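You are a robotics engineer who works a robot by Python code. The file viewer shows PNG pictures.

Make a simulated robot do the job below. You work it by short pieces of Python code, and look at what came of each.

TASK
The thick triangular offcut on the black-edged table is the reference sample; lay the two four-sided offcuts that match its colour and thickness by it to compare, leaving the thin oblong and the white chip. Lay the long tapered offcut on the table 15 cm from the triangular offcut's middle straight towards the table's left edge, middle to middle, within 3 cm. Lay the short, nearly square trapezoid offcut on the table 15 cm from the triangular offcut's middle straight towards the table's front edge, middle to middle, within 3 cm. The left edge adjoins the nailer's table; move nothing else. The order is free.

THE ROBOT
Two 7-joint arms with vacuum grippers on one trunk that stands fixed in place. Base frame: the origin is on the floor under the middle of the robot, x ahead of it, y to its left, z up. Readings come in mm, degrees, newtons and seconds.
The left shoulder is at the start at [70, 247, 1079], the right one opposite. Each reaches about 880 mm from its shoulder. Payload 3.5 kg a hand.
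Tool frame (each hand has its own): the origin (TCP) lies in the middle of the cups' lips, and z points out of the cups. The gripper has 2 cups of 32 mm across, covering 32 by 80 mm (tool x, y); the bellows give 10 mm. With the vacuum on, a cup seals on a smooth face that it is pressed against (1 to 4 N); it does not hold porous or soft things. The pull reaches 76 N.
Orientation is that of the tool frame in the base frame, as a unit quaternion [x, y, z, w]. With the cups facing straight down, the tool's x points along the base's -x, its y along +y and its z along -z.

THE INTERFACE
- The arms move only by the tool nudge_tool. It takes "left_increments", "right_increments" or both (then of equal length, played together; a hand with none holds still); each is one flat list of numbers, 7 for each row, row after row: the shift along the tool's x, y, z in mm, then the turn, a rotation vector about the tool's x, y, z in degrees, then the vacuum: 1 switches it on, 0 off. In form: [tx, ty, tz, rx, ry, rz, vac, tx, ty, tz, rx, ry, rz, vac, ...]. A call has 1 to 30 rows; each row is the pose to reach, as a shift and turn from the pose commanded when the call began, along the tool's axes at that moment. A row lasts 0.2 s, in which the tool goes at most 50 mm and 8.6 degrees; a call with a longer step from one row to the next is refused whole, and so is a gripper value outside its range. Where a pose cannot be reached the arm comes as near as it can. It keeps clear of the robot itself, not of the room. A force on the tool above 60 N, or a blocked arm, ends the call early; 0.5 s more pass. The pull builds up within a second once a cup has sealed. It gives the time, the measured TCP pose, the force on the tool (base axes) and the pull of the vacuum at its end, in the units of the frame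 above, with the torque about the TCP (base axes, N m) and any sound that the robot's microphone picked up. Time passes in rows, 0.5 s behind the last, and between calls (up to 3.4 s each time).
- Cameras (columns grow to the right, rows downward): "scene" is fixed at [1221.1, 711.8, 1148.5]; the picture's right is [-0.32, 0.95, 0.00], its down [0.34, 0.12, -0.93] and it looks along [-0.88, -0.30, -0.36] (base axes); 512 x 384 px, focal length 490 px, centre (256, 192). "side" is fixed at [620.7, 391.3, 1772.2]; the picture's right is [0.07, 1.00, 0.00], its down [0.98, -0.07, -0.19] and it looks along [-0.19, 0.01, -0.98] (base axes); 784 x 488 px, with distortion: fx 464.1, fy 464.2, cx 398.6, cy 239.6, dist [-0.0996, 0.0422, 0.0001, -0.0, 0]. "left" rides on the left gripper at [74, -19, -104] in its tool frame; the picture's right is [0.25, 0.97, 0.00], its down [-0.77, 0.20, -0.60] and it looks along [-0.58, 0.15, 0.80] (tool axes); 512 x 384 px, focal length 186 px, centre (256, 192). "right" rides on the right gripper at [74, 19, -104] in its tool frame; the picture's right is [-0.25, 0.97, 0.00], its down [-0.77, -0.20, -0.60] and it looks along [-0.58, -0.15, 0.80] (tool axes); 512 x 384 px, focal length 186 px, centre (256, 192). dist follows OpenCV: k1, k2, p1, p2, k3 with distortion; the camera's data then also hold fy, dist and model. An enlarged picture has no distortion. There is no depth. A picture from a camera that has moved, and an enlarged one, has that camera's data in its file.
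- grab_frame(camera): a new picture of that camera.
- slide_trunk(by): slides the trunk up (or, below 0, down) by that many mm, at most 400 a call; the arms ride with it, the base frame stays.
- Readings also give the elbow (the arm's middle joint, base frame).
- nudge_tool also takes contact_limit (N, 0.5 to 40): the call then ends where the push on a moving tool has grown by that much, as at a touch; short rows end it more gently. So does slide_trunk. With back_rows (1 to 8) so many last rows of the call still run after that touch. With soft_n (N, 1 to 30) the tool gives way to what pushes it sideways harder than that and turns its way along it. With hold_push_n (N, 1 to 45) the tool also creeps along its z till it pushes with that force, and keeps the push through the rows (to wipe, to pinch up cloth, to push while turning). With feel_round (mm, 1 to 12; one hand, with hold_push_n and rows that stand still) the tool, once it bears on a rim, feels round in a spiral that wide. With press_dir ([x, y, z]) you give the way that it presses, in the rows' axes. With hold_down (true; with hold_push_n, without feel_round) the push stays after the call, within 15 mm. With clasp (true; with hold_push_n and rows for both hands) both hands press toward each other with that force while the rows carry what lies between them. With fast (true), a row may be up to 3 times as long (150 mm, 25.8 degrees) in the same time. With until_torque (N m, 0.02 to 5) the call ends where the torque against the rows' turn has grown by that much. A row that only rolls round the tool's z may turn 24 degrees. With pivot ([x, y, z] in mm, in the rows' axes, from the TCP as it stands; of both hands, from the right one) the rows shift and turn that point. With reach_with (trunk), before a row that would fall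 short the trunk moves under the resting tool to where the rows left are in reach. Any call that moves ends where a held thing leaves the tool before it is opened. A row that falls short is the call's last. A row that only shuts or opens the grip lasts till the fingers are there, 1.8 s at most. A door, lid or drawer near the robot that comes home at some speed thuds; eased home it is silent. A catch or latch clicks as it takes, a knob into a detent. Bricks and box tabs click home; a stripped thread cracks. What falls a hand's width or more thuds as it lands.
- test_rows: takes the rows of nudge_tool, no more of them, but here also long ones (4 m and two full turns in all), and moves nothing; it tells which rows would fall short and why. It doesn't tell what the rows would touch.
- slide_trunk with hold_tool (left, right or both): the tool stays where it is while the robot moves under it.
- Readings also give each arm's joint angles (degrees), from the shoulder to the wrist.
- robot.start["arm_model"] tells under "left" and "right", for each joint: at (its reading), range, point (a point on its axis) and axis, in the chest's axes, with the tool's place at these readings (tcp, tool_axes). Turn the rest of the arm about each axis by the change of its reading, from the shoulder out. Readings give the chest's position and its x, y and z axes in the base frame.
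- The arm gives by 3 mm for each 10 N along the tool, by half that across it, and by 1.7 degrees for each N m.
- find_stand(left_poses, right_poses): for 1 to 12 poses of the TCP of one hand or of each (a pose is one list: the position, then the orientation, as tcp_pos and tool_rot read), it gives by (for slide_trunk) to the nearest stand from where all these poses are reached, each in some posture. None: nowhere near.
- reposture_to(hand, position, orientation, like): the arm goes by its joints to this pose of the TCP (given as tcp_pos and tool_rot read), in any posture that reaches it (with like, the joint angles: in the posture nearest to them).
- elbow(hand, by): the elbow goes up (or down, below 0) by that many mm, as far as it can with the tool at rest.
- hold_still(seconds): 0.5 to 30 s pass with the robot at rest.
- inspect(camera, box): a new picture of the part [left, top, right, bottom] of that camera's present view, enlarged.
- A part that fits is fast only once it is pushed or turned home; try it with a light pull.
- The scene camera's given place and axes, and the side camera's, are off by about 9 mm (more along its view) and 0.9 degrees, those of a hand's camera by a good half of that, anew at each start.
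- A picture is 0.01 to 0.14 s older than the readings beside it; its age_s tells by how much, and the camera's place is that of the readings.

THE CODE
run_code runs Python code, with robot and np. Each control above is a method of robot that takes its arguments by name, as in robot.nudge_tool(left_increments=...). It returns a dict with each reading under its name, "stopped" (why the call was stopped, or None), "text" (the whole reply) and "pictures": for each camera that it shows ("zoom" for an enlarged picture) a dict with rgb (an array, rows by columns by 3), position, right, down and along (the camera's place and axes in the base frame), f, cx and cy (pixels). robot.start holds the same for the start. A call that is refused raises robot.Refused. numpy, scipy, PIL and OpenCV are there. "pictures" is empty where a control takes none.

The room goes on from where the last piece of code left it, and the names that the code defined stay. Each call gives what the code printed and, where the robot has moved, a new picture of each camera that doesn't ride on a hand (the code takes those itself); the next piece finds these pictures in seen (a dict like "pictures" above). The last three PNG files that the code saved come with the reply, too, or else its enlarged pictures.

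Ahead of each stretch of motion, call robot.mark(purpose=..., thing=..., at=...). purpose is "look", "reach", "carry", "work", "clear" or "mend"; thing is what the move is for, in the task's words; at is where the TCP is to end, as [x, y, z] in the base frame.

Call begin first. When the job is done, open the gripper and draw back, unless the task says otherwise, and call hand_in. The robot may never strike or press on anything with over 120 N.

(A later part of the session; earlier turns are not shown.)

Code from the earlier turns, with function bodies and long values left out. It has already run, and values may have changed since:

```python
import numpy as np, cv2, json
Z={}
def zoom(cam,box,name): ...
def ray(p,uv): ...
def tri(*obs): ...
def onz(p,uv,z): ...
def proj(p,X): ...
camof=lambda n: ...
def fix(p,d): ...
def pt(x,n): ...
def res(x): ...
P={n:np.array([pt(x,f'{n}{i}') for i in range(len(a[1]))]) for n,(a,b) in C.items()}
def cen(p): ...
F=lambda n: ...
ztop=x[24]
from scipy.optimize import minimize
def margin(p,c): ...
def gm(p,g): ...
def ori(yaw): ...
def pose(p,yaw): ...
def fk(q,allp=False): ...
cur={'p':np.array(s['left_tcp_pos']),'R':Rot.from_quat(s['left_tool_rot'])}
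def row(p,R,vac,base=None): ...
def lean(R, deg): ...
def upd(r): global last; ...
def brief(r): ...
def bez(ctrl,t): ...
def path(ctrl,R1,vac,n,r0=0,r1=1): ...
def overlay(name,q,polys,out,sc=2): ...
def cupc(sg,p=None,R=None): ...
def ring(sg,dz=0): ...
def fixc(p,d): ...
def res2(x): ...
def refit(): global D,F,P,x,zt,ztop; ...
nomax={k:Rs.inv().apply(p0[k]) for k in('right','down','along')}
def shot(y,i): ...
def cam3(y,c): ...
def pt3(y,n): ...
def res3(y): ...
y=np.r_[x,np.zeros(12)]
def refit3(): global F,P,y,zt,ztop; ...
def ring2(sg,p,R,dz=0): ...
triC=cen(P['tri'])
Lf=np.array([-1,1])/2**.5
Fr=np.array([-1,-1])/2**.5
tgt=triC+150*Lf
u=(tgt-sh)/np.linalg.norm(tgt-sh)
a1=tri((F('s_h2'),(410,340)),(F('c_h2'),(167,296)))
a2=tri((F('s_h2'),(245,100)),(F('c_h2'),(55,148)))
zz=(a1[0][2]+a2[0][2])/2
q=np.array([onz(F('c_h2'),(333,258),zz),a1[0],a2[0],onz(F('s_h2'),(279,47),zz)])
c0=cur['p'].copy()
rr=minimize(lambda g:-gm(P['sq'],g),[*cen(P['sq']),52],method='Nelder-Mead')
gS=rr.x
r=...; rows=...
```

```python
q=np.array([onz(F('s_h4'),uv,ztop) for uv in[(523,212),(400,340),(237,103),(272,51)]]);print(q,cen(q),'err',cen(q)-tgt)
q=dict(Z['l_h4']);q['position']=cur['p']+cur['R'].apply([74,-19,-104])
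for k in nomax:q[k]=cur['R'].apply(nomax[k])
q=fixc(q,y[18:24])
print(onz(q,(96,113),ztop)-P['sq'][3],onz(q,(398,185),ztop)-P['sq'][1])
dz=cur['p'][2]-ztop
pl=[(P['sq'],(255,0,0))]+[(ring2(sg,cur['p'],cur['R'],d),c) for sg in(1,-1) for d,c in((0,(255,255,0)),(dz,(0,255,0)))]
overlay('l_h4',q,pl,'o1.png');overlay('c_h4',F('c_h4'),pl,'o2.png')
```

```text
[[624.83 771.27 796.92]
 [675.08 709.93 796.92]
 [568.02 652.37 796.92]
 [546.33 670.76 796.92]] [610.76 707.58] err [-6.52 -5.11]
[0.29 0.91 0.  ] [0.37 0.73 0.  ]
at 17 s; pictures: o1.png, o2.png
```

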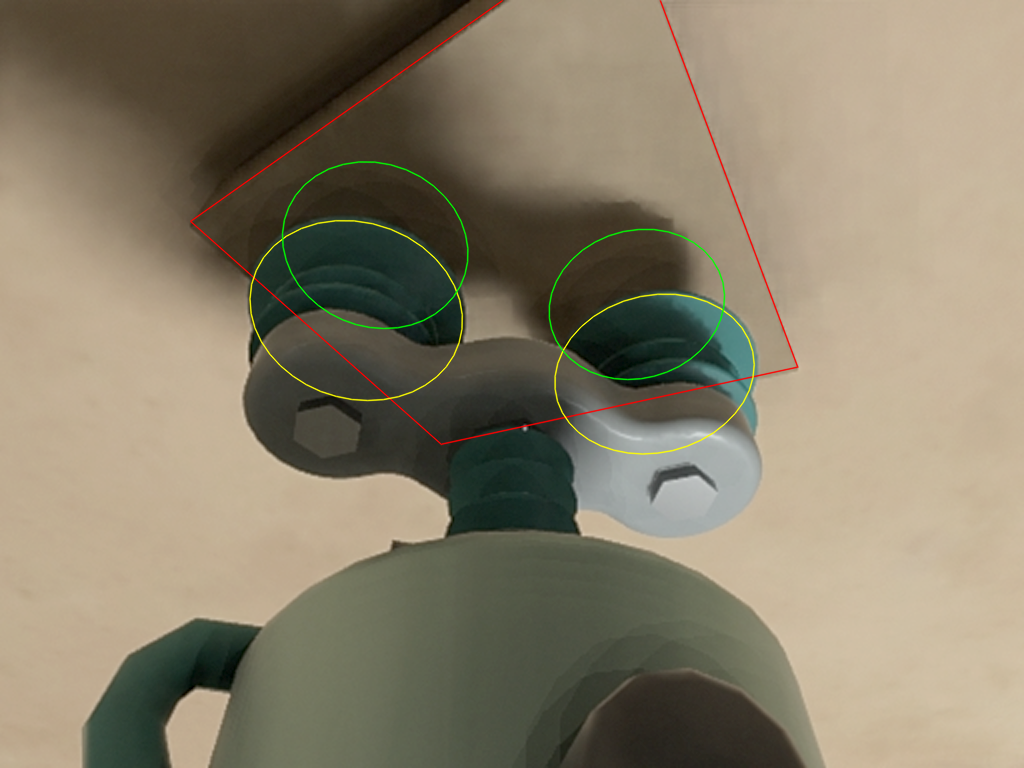

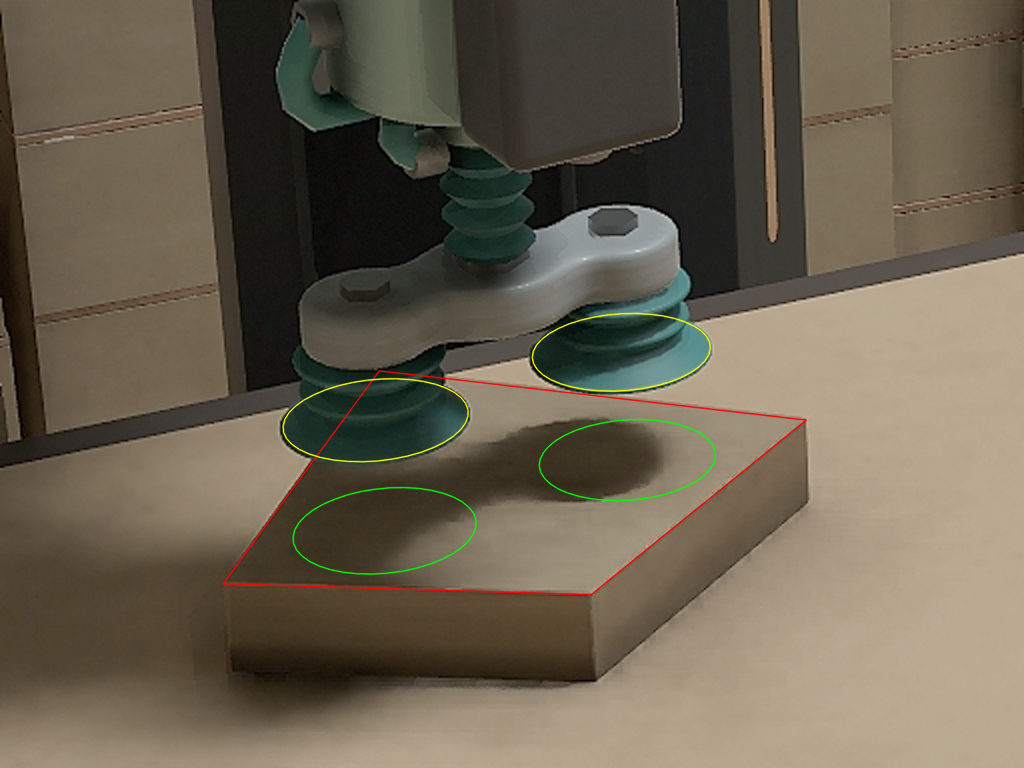

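```python
rows=[]
for d in(5,10,14,17.5,20.5,22.5,24.5,26.5,28.5):rows+=[0,0,d,0,0,0,1 if d>14 else 0]
r=robot.nudge_tool(left_increments=rows,contact_limit=5);upd(r);brief(r)
if r['left_pull']>60:
    c0=cur['p'].copy();zg=c0[2]
    tgt2=triC+150*Fr
    T2=c0[:2]+(tgt2-cen(P['sq']))+np.array([-3,0])
    rows,o=path([[*c0[:2],850],[*T2,850],[*T2,zg+12]],cur['R'],1,9)
    print(tgt2,T2,o.round(0).tolist())
    t=robot.test_rows(left_increments=rows)['text'];print(t)
    if 'every row' in t:
        robot.mark(purpose='carry',thing='short, nearly square trapezoid offcut',at=[float(T2[0]),float(T2[1]),float(zg)])
        r=robot.nudge_tool(left_increments=rows);upd(r);brief(r)
        zoom('scene',[190,200,330,305],'c_h5')
```

```text
{'clock': 19.4, 'stopped': "stopped in row 8 (left hand): the force on the tool changed by as much as was asked; the commanded pose now lies on the row's line, as far along as the tool got", 'left_tcp_pos': [628.1, 393.3, 799.3], 'left_tool_rot': [-0.441, 0.898, 0.001, 0.001], 'left_wrist_force': [0.0, -0.2, 0.1], 'left_wrist_torque': [-0.01, 0.01, 0.01], 'left_pull': 75.1, 'left_joint angles': [127.5, 6.4, -19.9, 77.1, -18.4, -49.6, 49.2], 'chest position': [1.2, -0.2, 979.5]}
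[617.28 500.55] [617.19 503.58] [[628.0, 394.0, 808.0], [627.0, 401.0, 820.0], [626.0, 415.0, 830.0], [624.0, 434.0, 837.0], [622.0, 456.0, 839.0], [620.0, 476.0, 836.0], [618.0, 493.0, 829.0], [617.0, 502.0, 819.0], [617.0, 504.0, 811.0]]
every row is in reach
{'clock': 21.6, 'stopped': None, 'left_tcp_pos': [617.0, 504.8, 809.2], 'left_tool_rot': [-0.441, 0.898, 0.002, 0.002], 'left_wrist_force': [0.2, 0.6, -0.9], 'left_wrist_torque': [0.03, 0.02, 0.01], 'left_pull': 75.3, 'left_joint angles': [125.9, 16.5, -25.6, 68.2, -20.1, -55.0, 40.9], 'chest position': [1.3, -0.2, 979.6]}
c_h5 {'position': array([1221.1,  711.8, 1148.5]), 'right': array([-0.32,  0.95,  0.  ]), 'down': array([ 0.34,  0.12, -0.93]), 'along': array([-0.88, -0.3 , -0.36]), 'f': 1791.3, 'cx': 241.4, 'cy': -29.3, 'age_s': 0.117, 'rgb': (384, 512, 3)}
at 22 s; pictures: scene, side, c_h5.png
```

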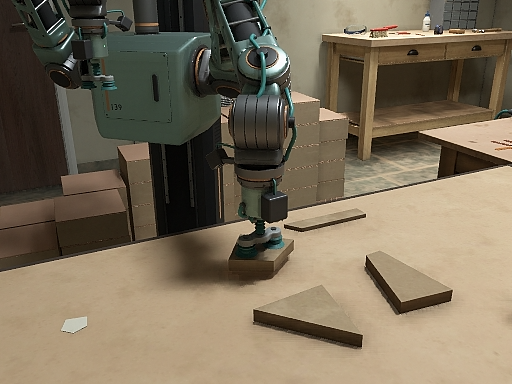

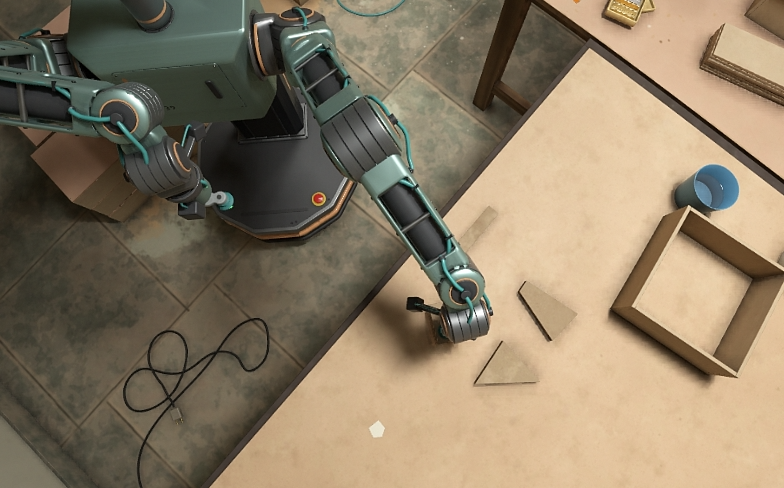

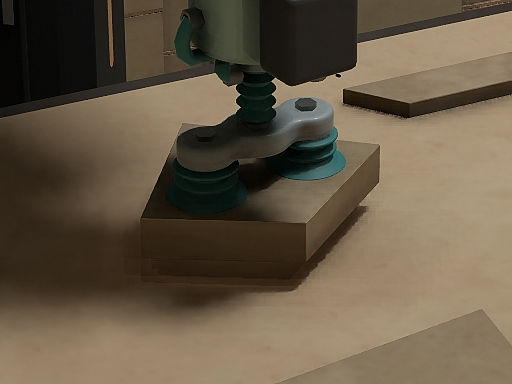

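```python
rows=[]
for d in(4.5,8,10.5,12.5,14.5,16.5,18.5):rows+=[0,0,d,0,0,0,1]
r=robot.nudge_tool(left_increments=rows,contact_limit=4);upd(r);brief(r)
if r['stopped'] and abs(cur['p'][2]-zg)<3:
    c0=cur['p'].copy();E=[520.,450.,940.]
    robot.mark(purpose='clear',thing='short, nearly square trapezoid offcut',at=E)
    r=robot.nudge_tool(left_increments=[0,0,0,0,0,0,0]*2);upd(r);brief(r)
    if r['left_pull']<2:
        rows,o=path([[*c0[:2],900],E],cur['R'],0,8)
        t=robot.test_rows(left_increments=rows)['text'];print(t)
        if 'every row' in t:
            r=robot.nudge_tool(left_increments=rows);upd(r);brief(r)
            zoom('side',[410,270,590,400],'s_end')
            zoom('scene',[210,190,470,360],'c_end')
```

```text
{'clock': 23.4, 'stopped': "stopped in row 7 (left hand): the force on the tool changed by as much as was asked; the commanded pose now lies on the row's line, as far along as the tool got", 'left_tcp_pos': [615.6, 502.0, 798.2], 'left_tool_rot': [-0.441, 0.898, 0.001, 0.001], 'left_wrist_force': [0.1, -1.2, 0.0], 'left_wrist_torque': [-0.01, 0.0, 0.01], 'left_pull': 75.0, 'left_joint angles': [124.8, 16.7, -25.3, 68.3, -19.9, -53.9, 40.8], 'chest position': [1.2, -0.2, 979.5]}
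{'clock': 24.5, 'stopped': None, 'left_tcp_pos': [615.8, 502.3, 797.7], 'left_tool_rot': [-0.441, 0.898, 0.001, 0.001], 'left_wrist_force': [0.2, 0.7, 0.5], 'left_wrist_torque': [0.0, 0.03, -0.01], 'left_pull': 0.2, 'left_joint angles': [124.8, 16.7, -25.3, 68.3, -19.9, -53.9, 40.8], 'chest position': [1.4, 0.1, 979.5]}
every row is in reach
{'clock': 26.5, 'stopped': None, 'left_tcp_pos': [522.1, 451.3, 938.7], 'left_tool_rot': [-0.441, 0.898, 0.001, 0.002], 'left_wrist_force': [0.9, -0.5, 0.1], 'left_wrist_torque': [-0.02, 0.02, -0.02], 'left_pull': 0.0, 'left_joint angles': [150.8, 5.6, -32.0, 93.3, -20.0, -57.1, 38.5], 'chest position': [1.5, 0.2, 979.5]}
s_end {'position': array([ 620.7,  391.3, 1772.2]), 'right': array([0.07, 1.  , 0.  ]), 'down': array([ 0.98, -0.07, -0.19]), 'along': array([-0.19,  0.01, -0.98]), 'f': 1688.3, 'cx': 13.5, 'cy': -110.7, 'age_s': 0.11, 'rgb': (488, 784, 3)}
c_end {'position': array([1221.1,  711.8, 1148.5]), 'right': array([-0.32,  0.95,  0.  ]), 'down': array([ 0.34,  0.12, -0.93]), 'along': array([-0.88, -0.3 , -0.36]), 'f': 964.5, 'cx': 90.6, 'cy': 28.6, 'age_s': 0.09, 'rgb': (384, 512, 3)}
at 26 s; pictures: scene, side, s_end.png, c_end.png
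```

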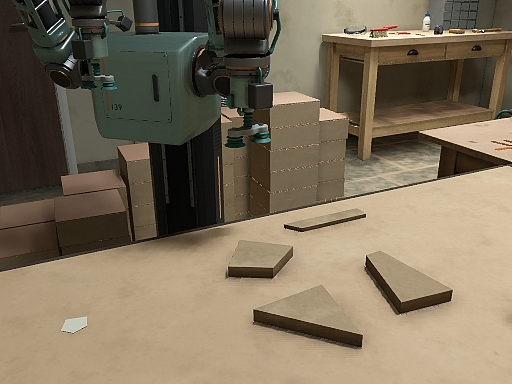

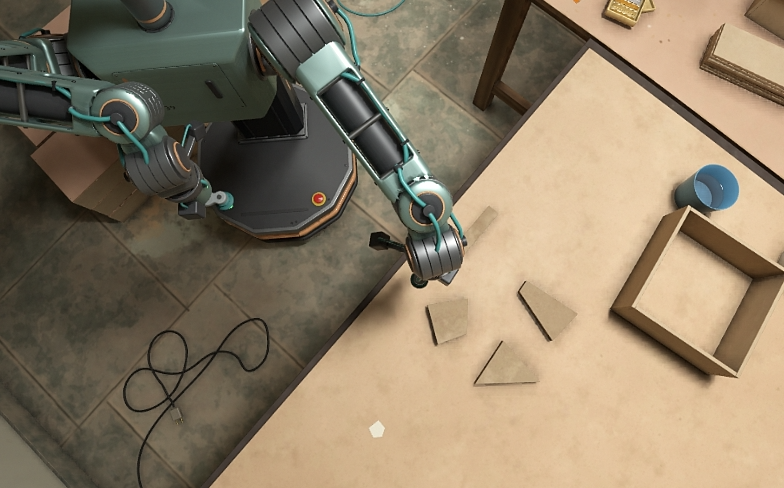

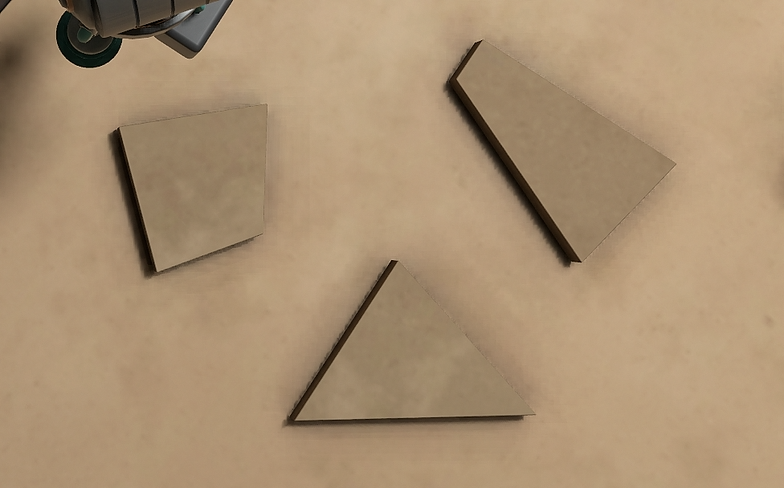

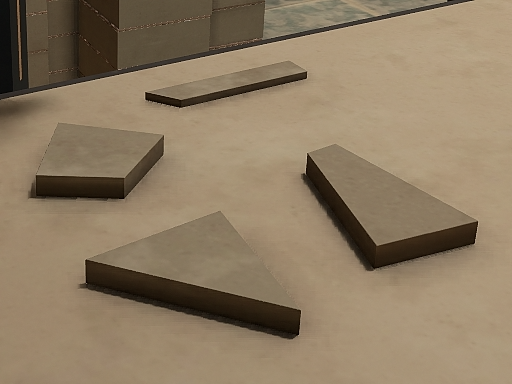

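```python
E={n:np.array([onz(F('s_end'),uv,ztop) for uv in c]) for n,c in dict(tri=[(398,261),(295,421),(535,414)],sq=[(119,128),(268,104),(262,234),(157,272)],tap=[(676,164),(582,263),(456,79),(483,40)]).items()}
t0=cen(E['tri']);print('triangle moved',t0-triC)
for n,dv in(('tap',Lf),('sq',Fr)):
    d=cen(E[n])-t0;print(n,'left',round(d@Lf,1),'front',round(d@Fr,1),'error',round(np.linalg.norm(d-150*dv),1))
```

```text
triangle moved [-0.08 -0.15]
tap left 150.8 front 7.8 error 7.9
sq left 1.9 front 153.0 error 3.6
at 26 s; pictures: none, as the robot has not moved
```

Request:
hand_in()

```text
Handed in.
```

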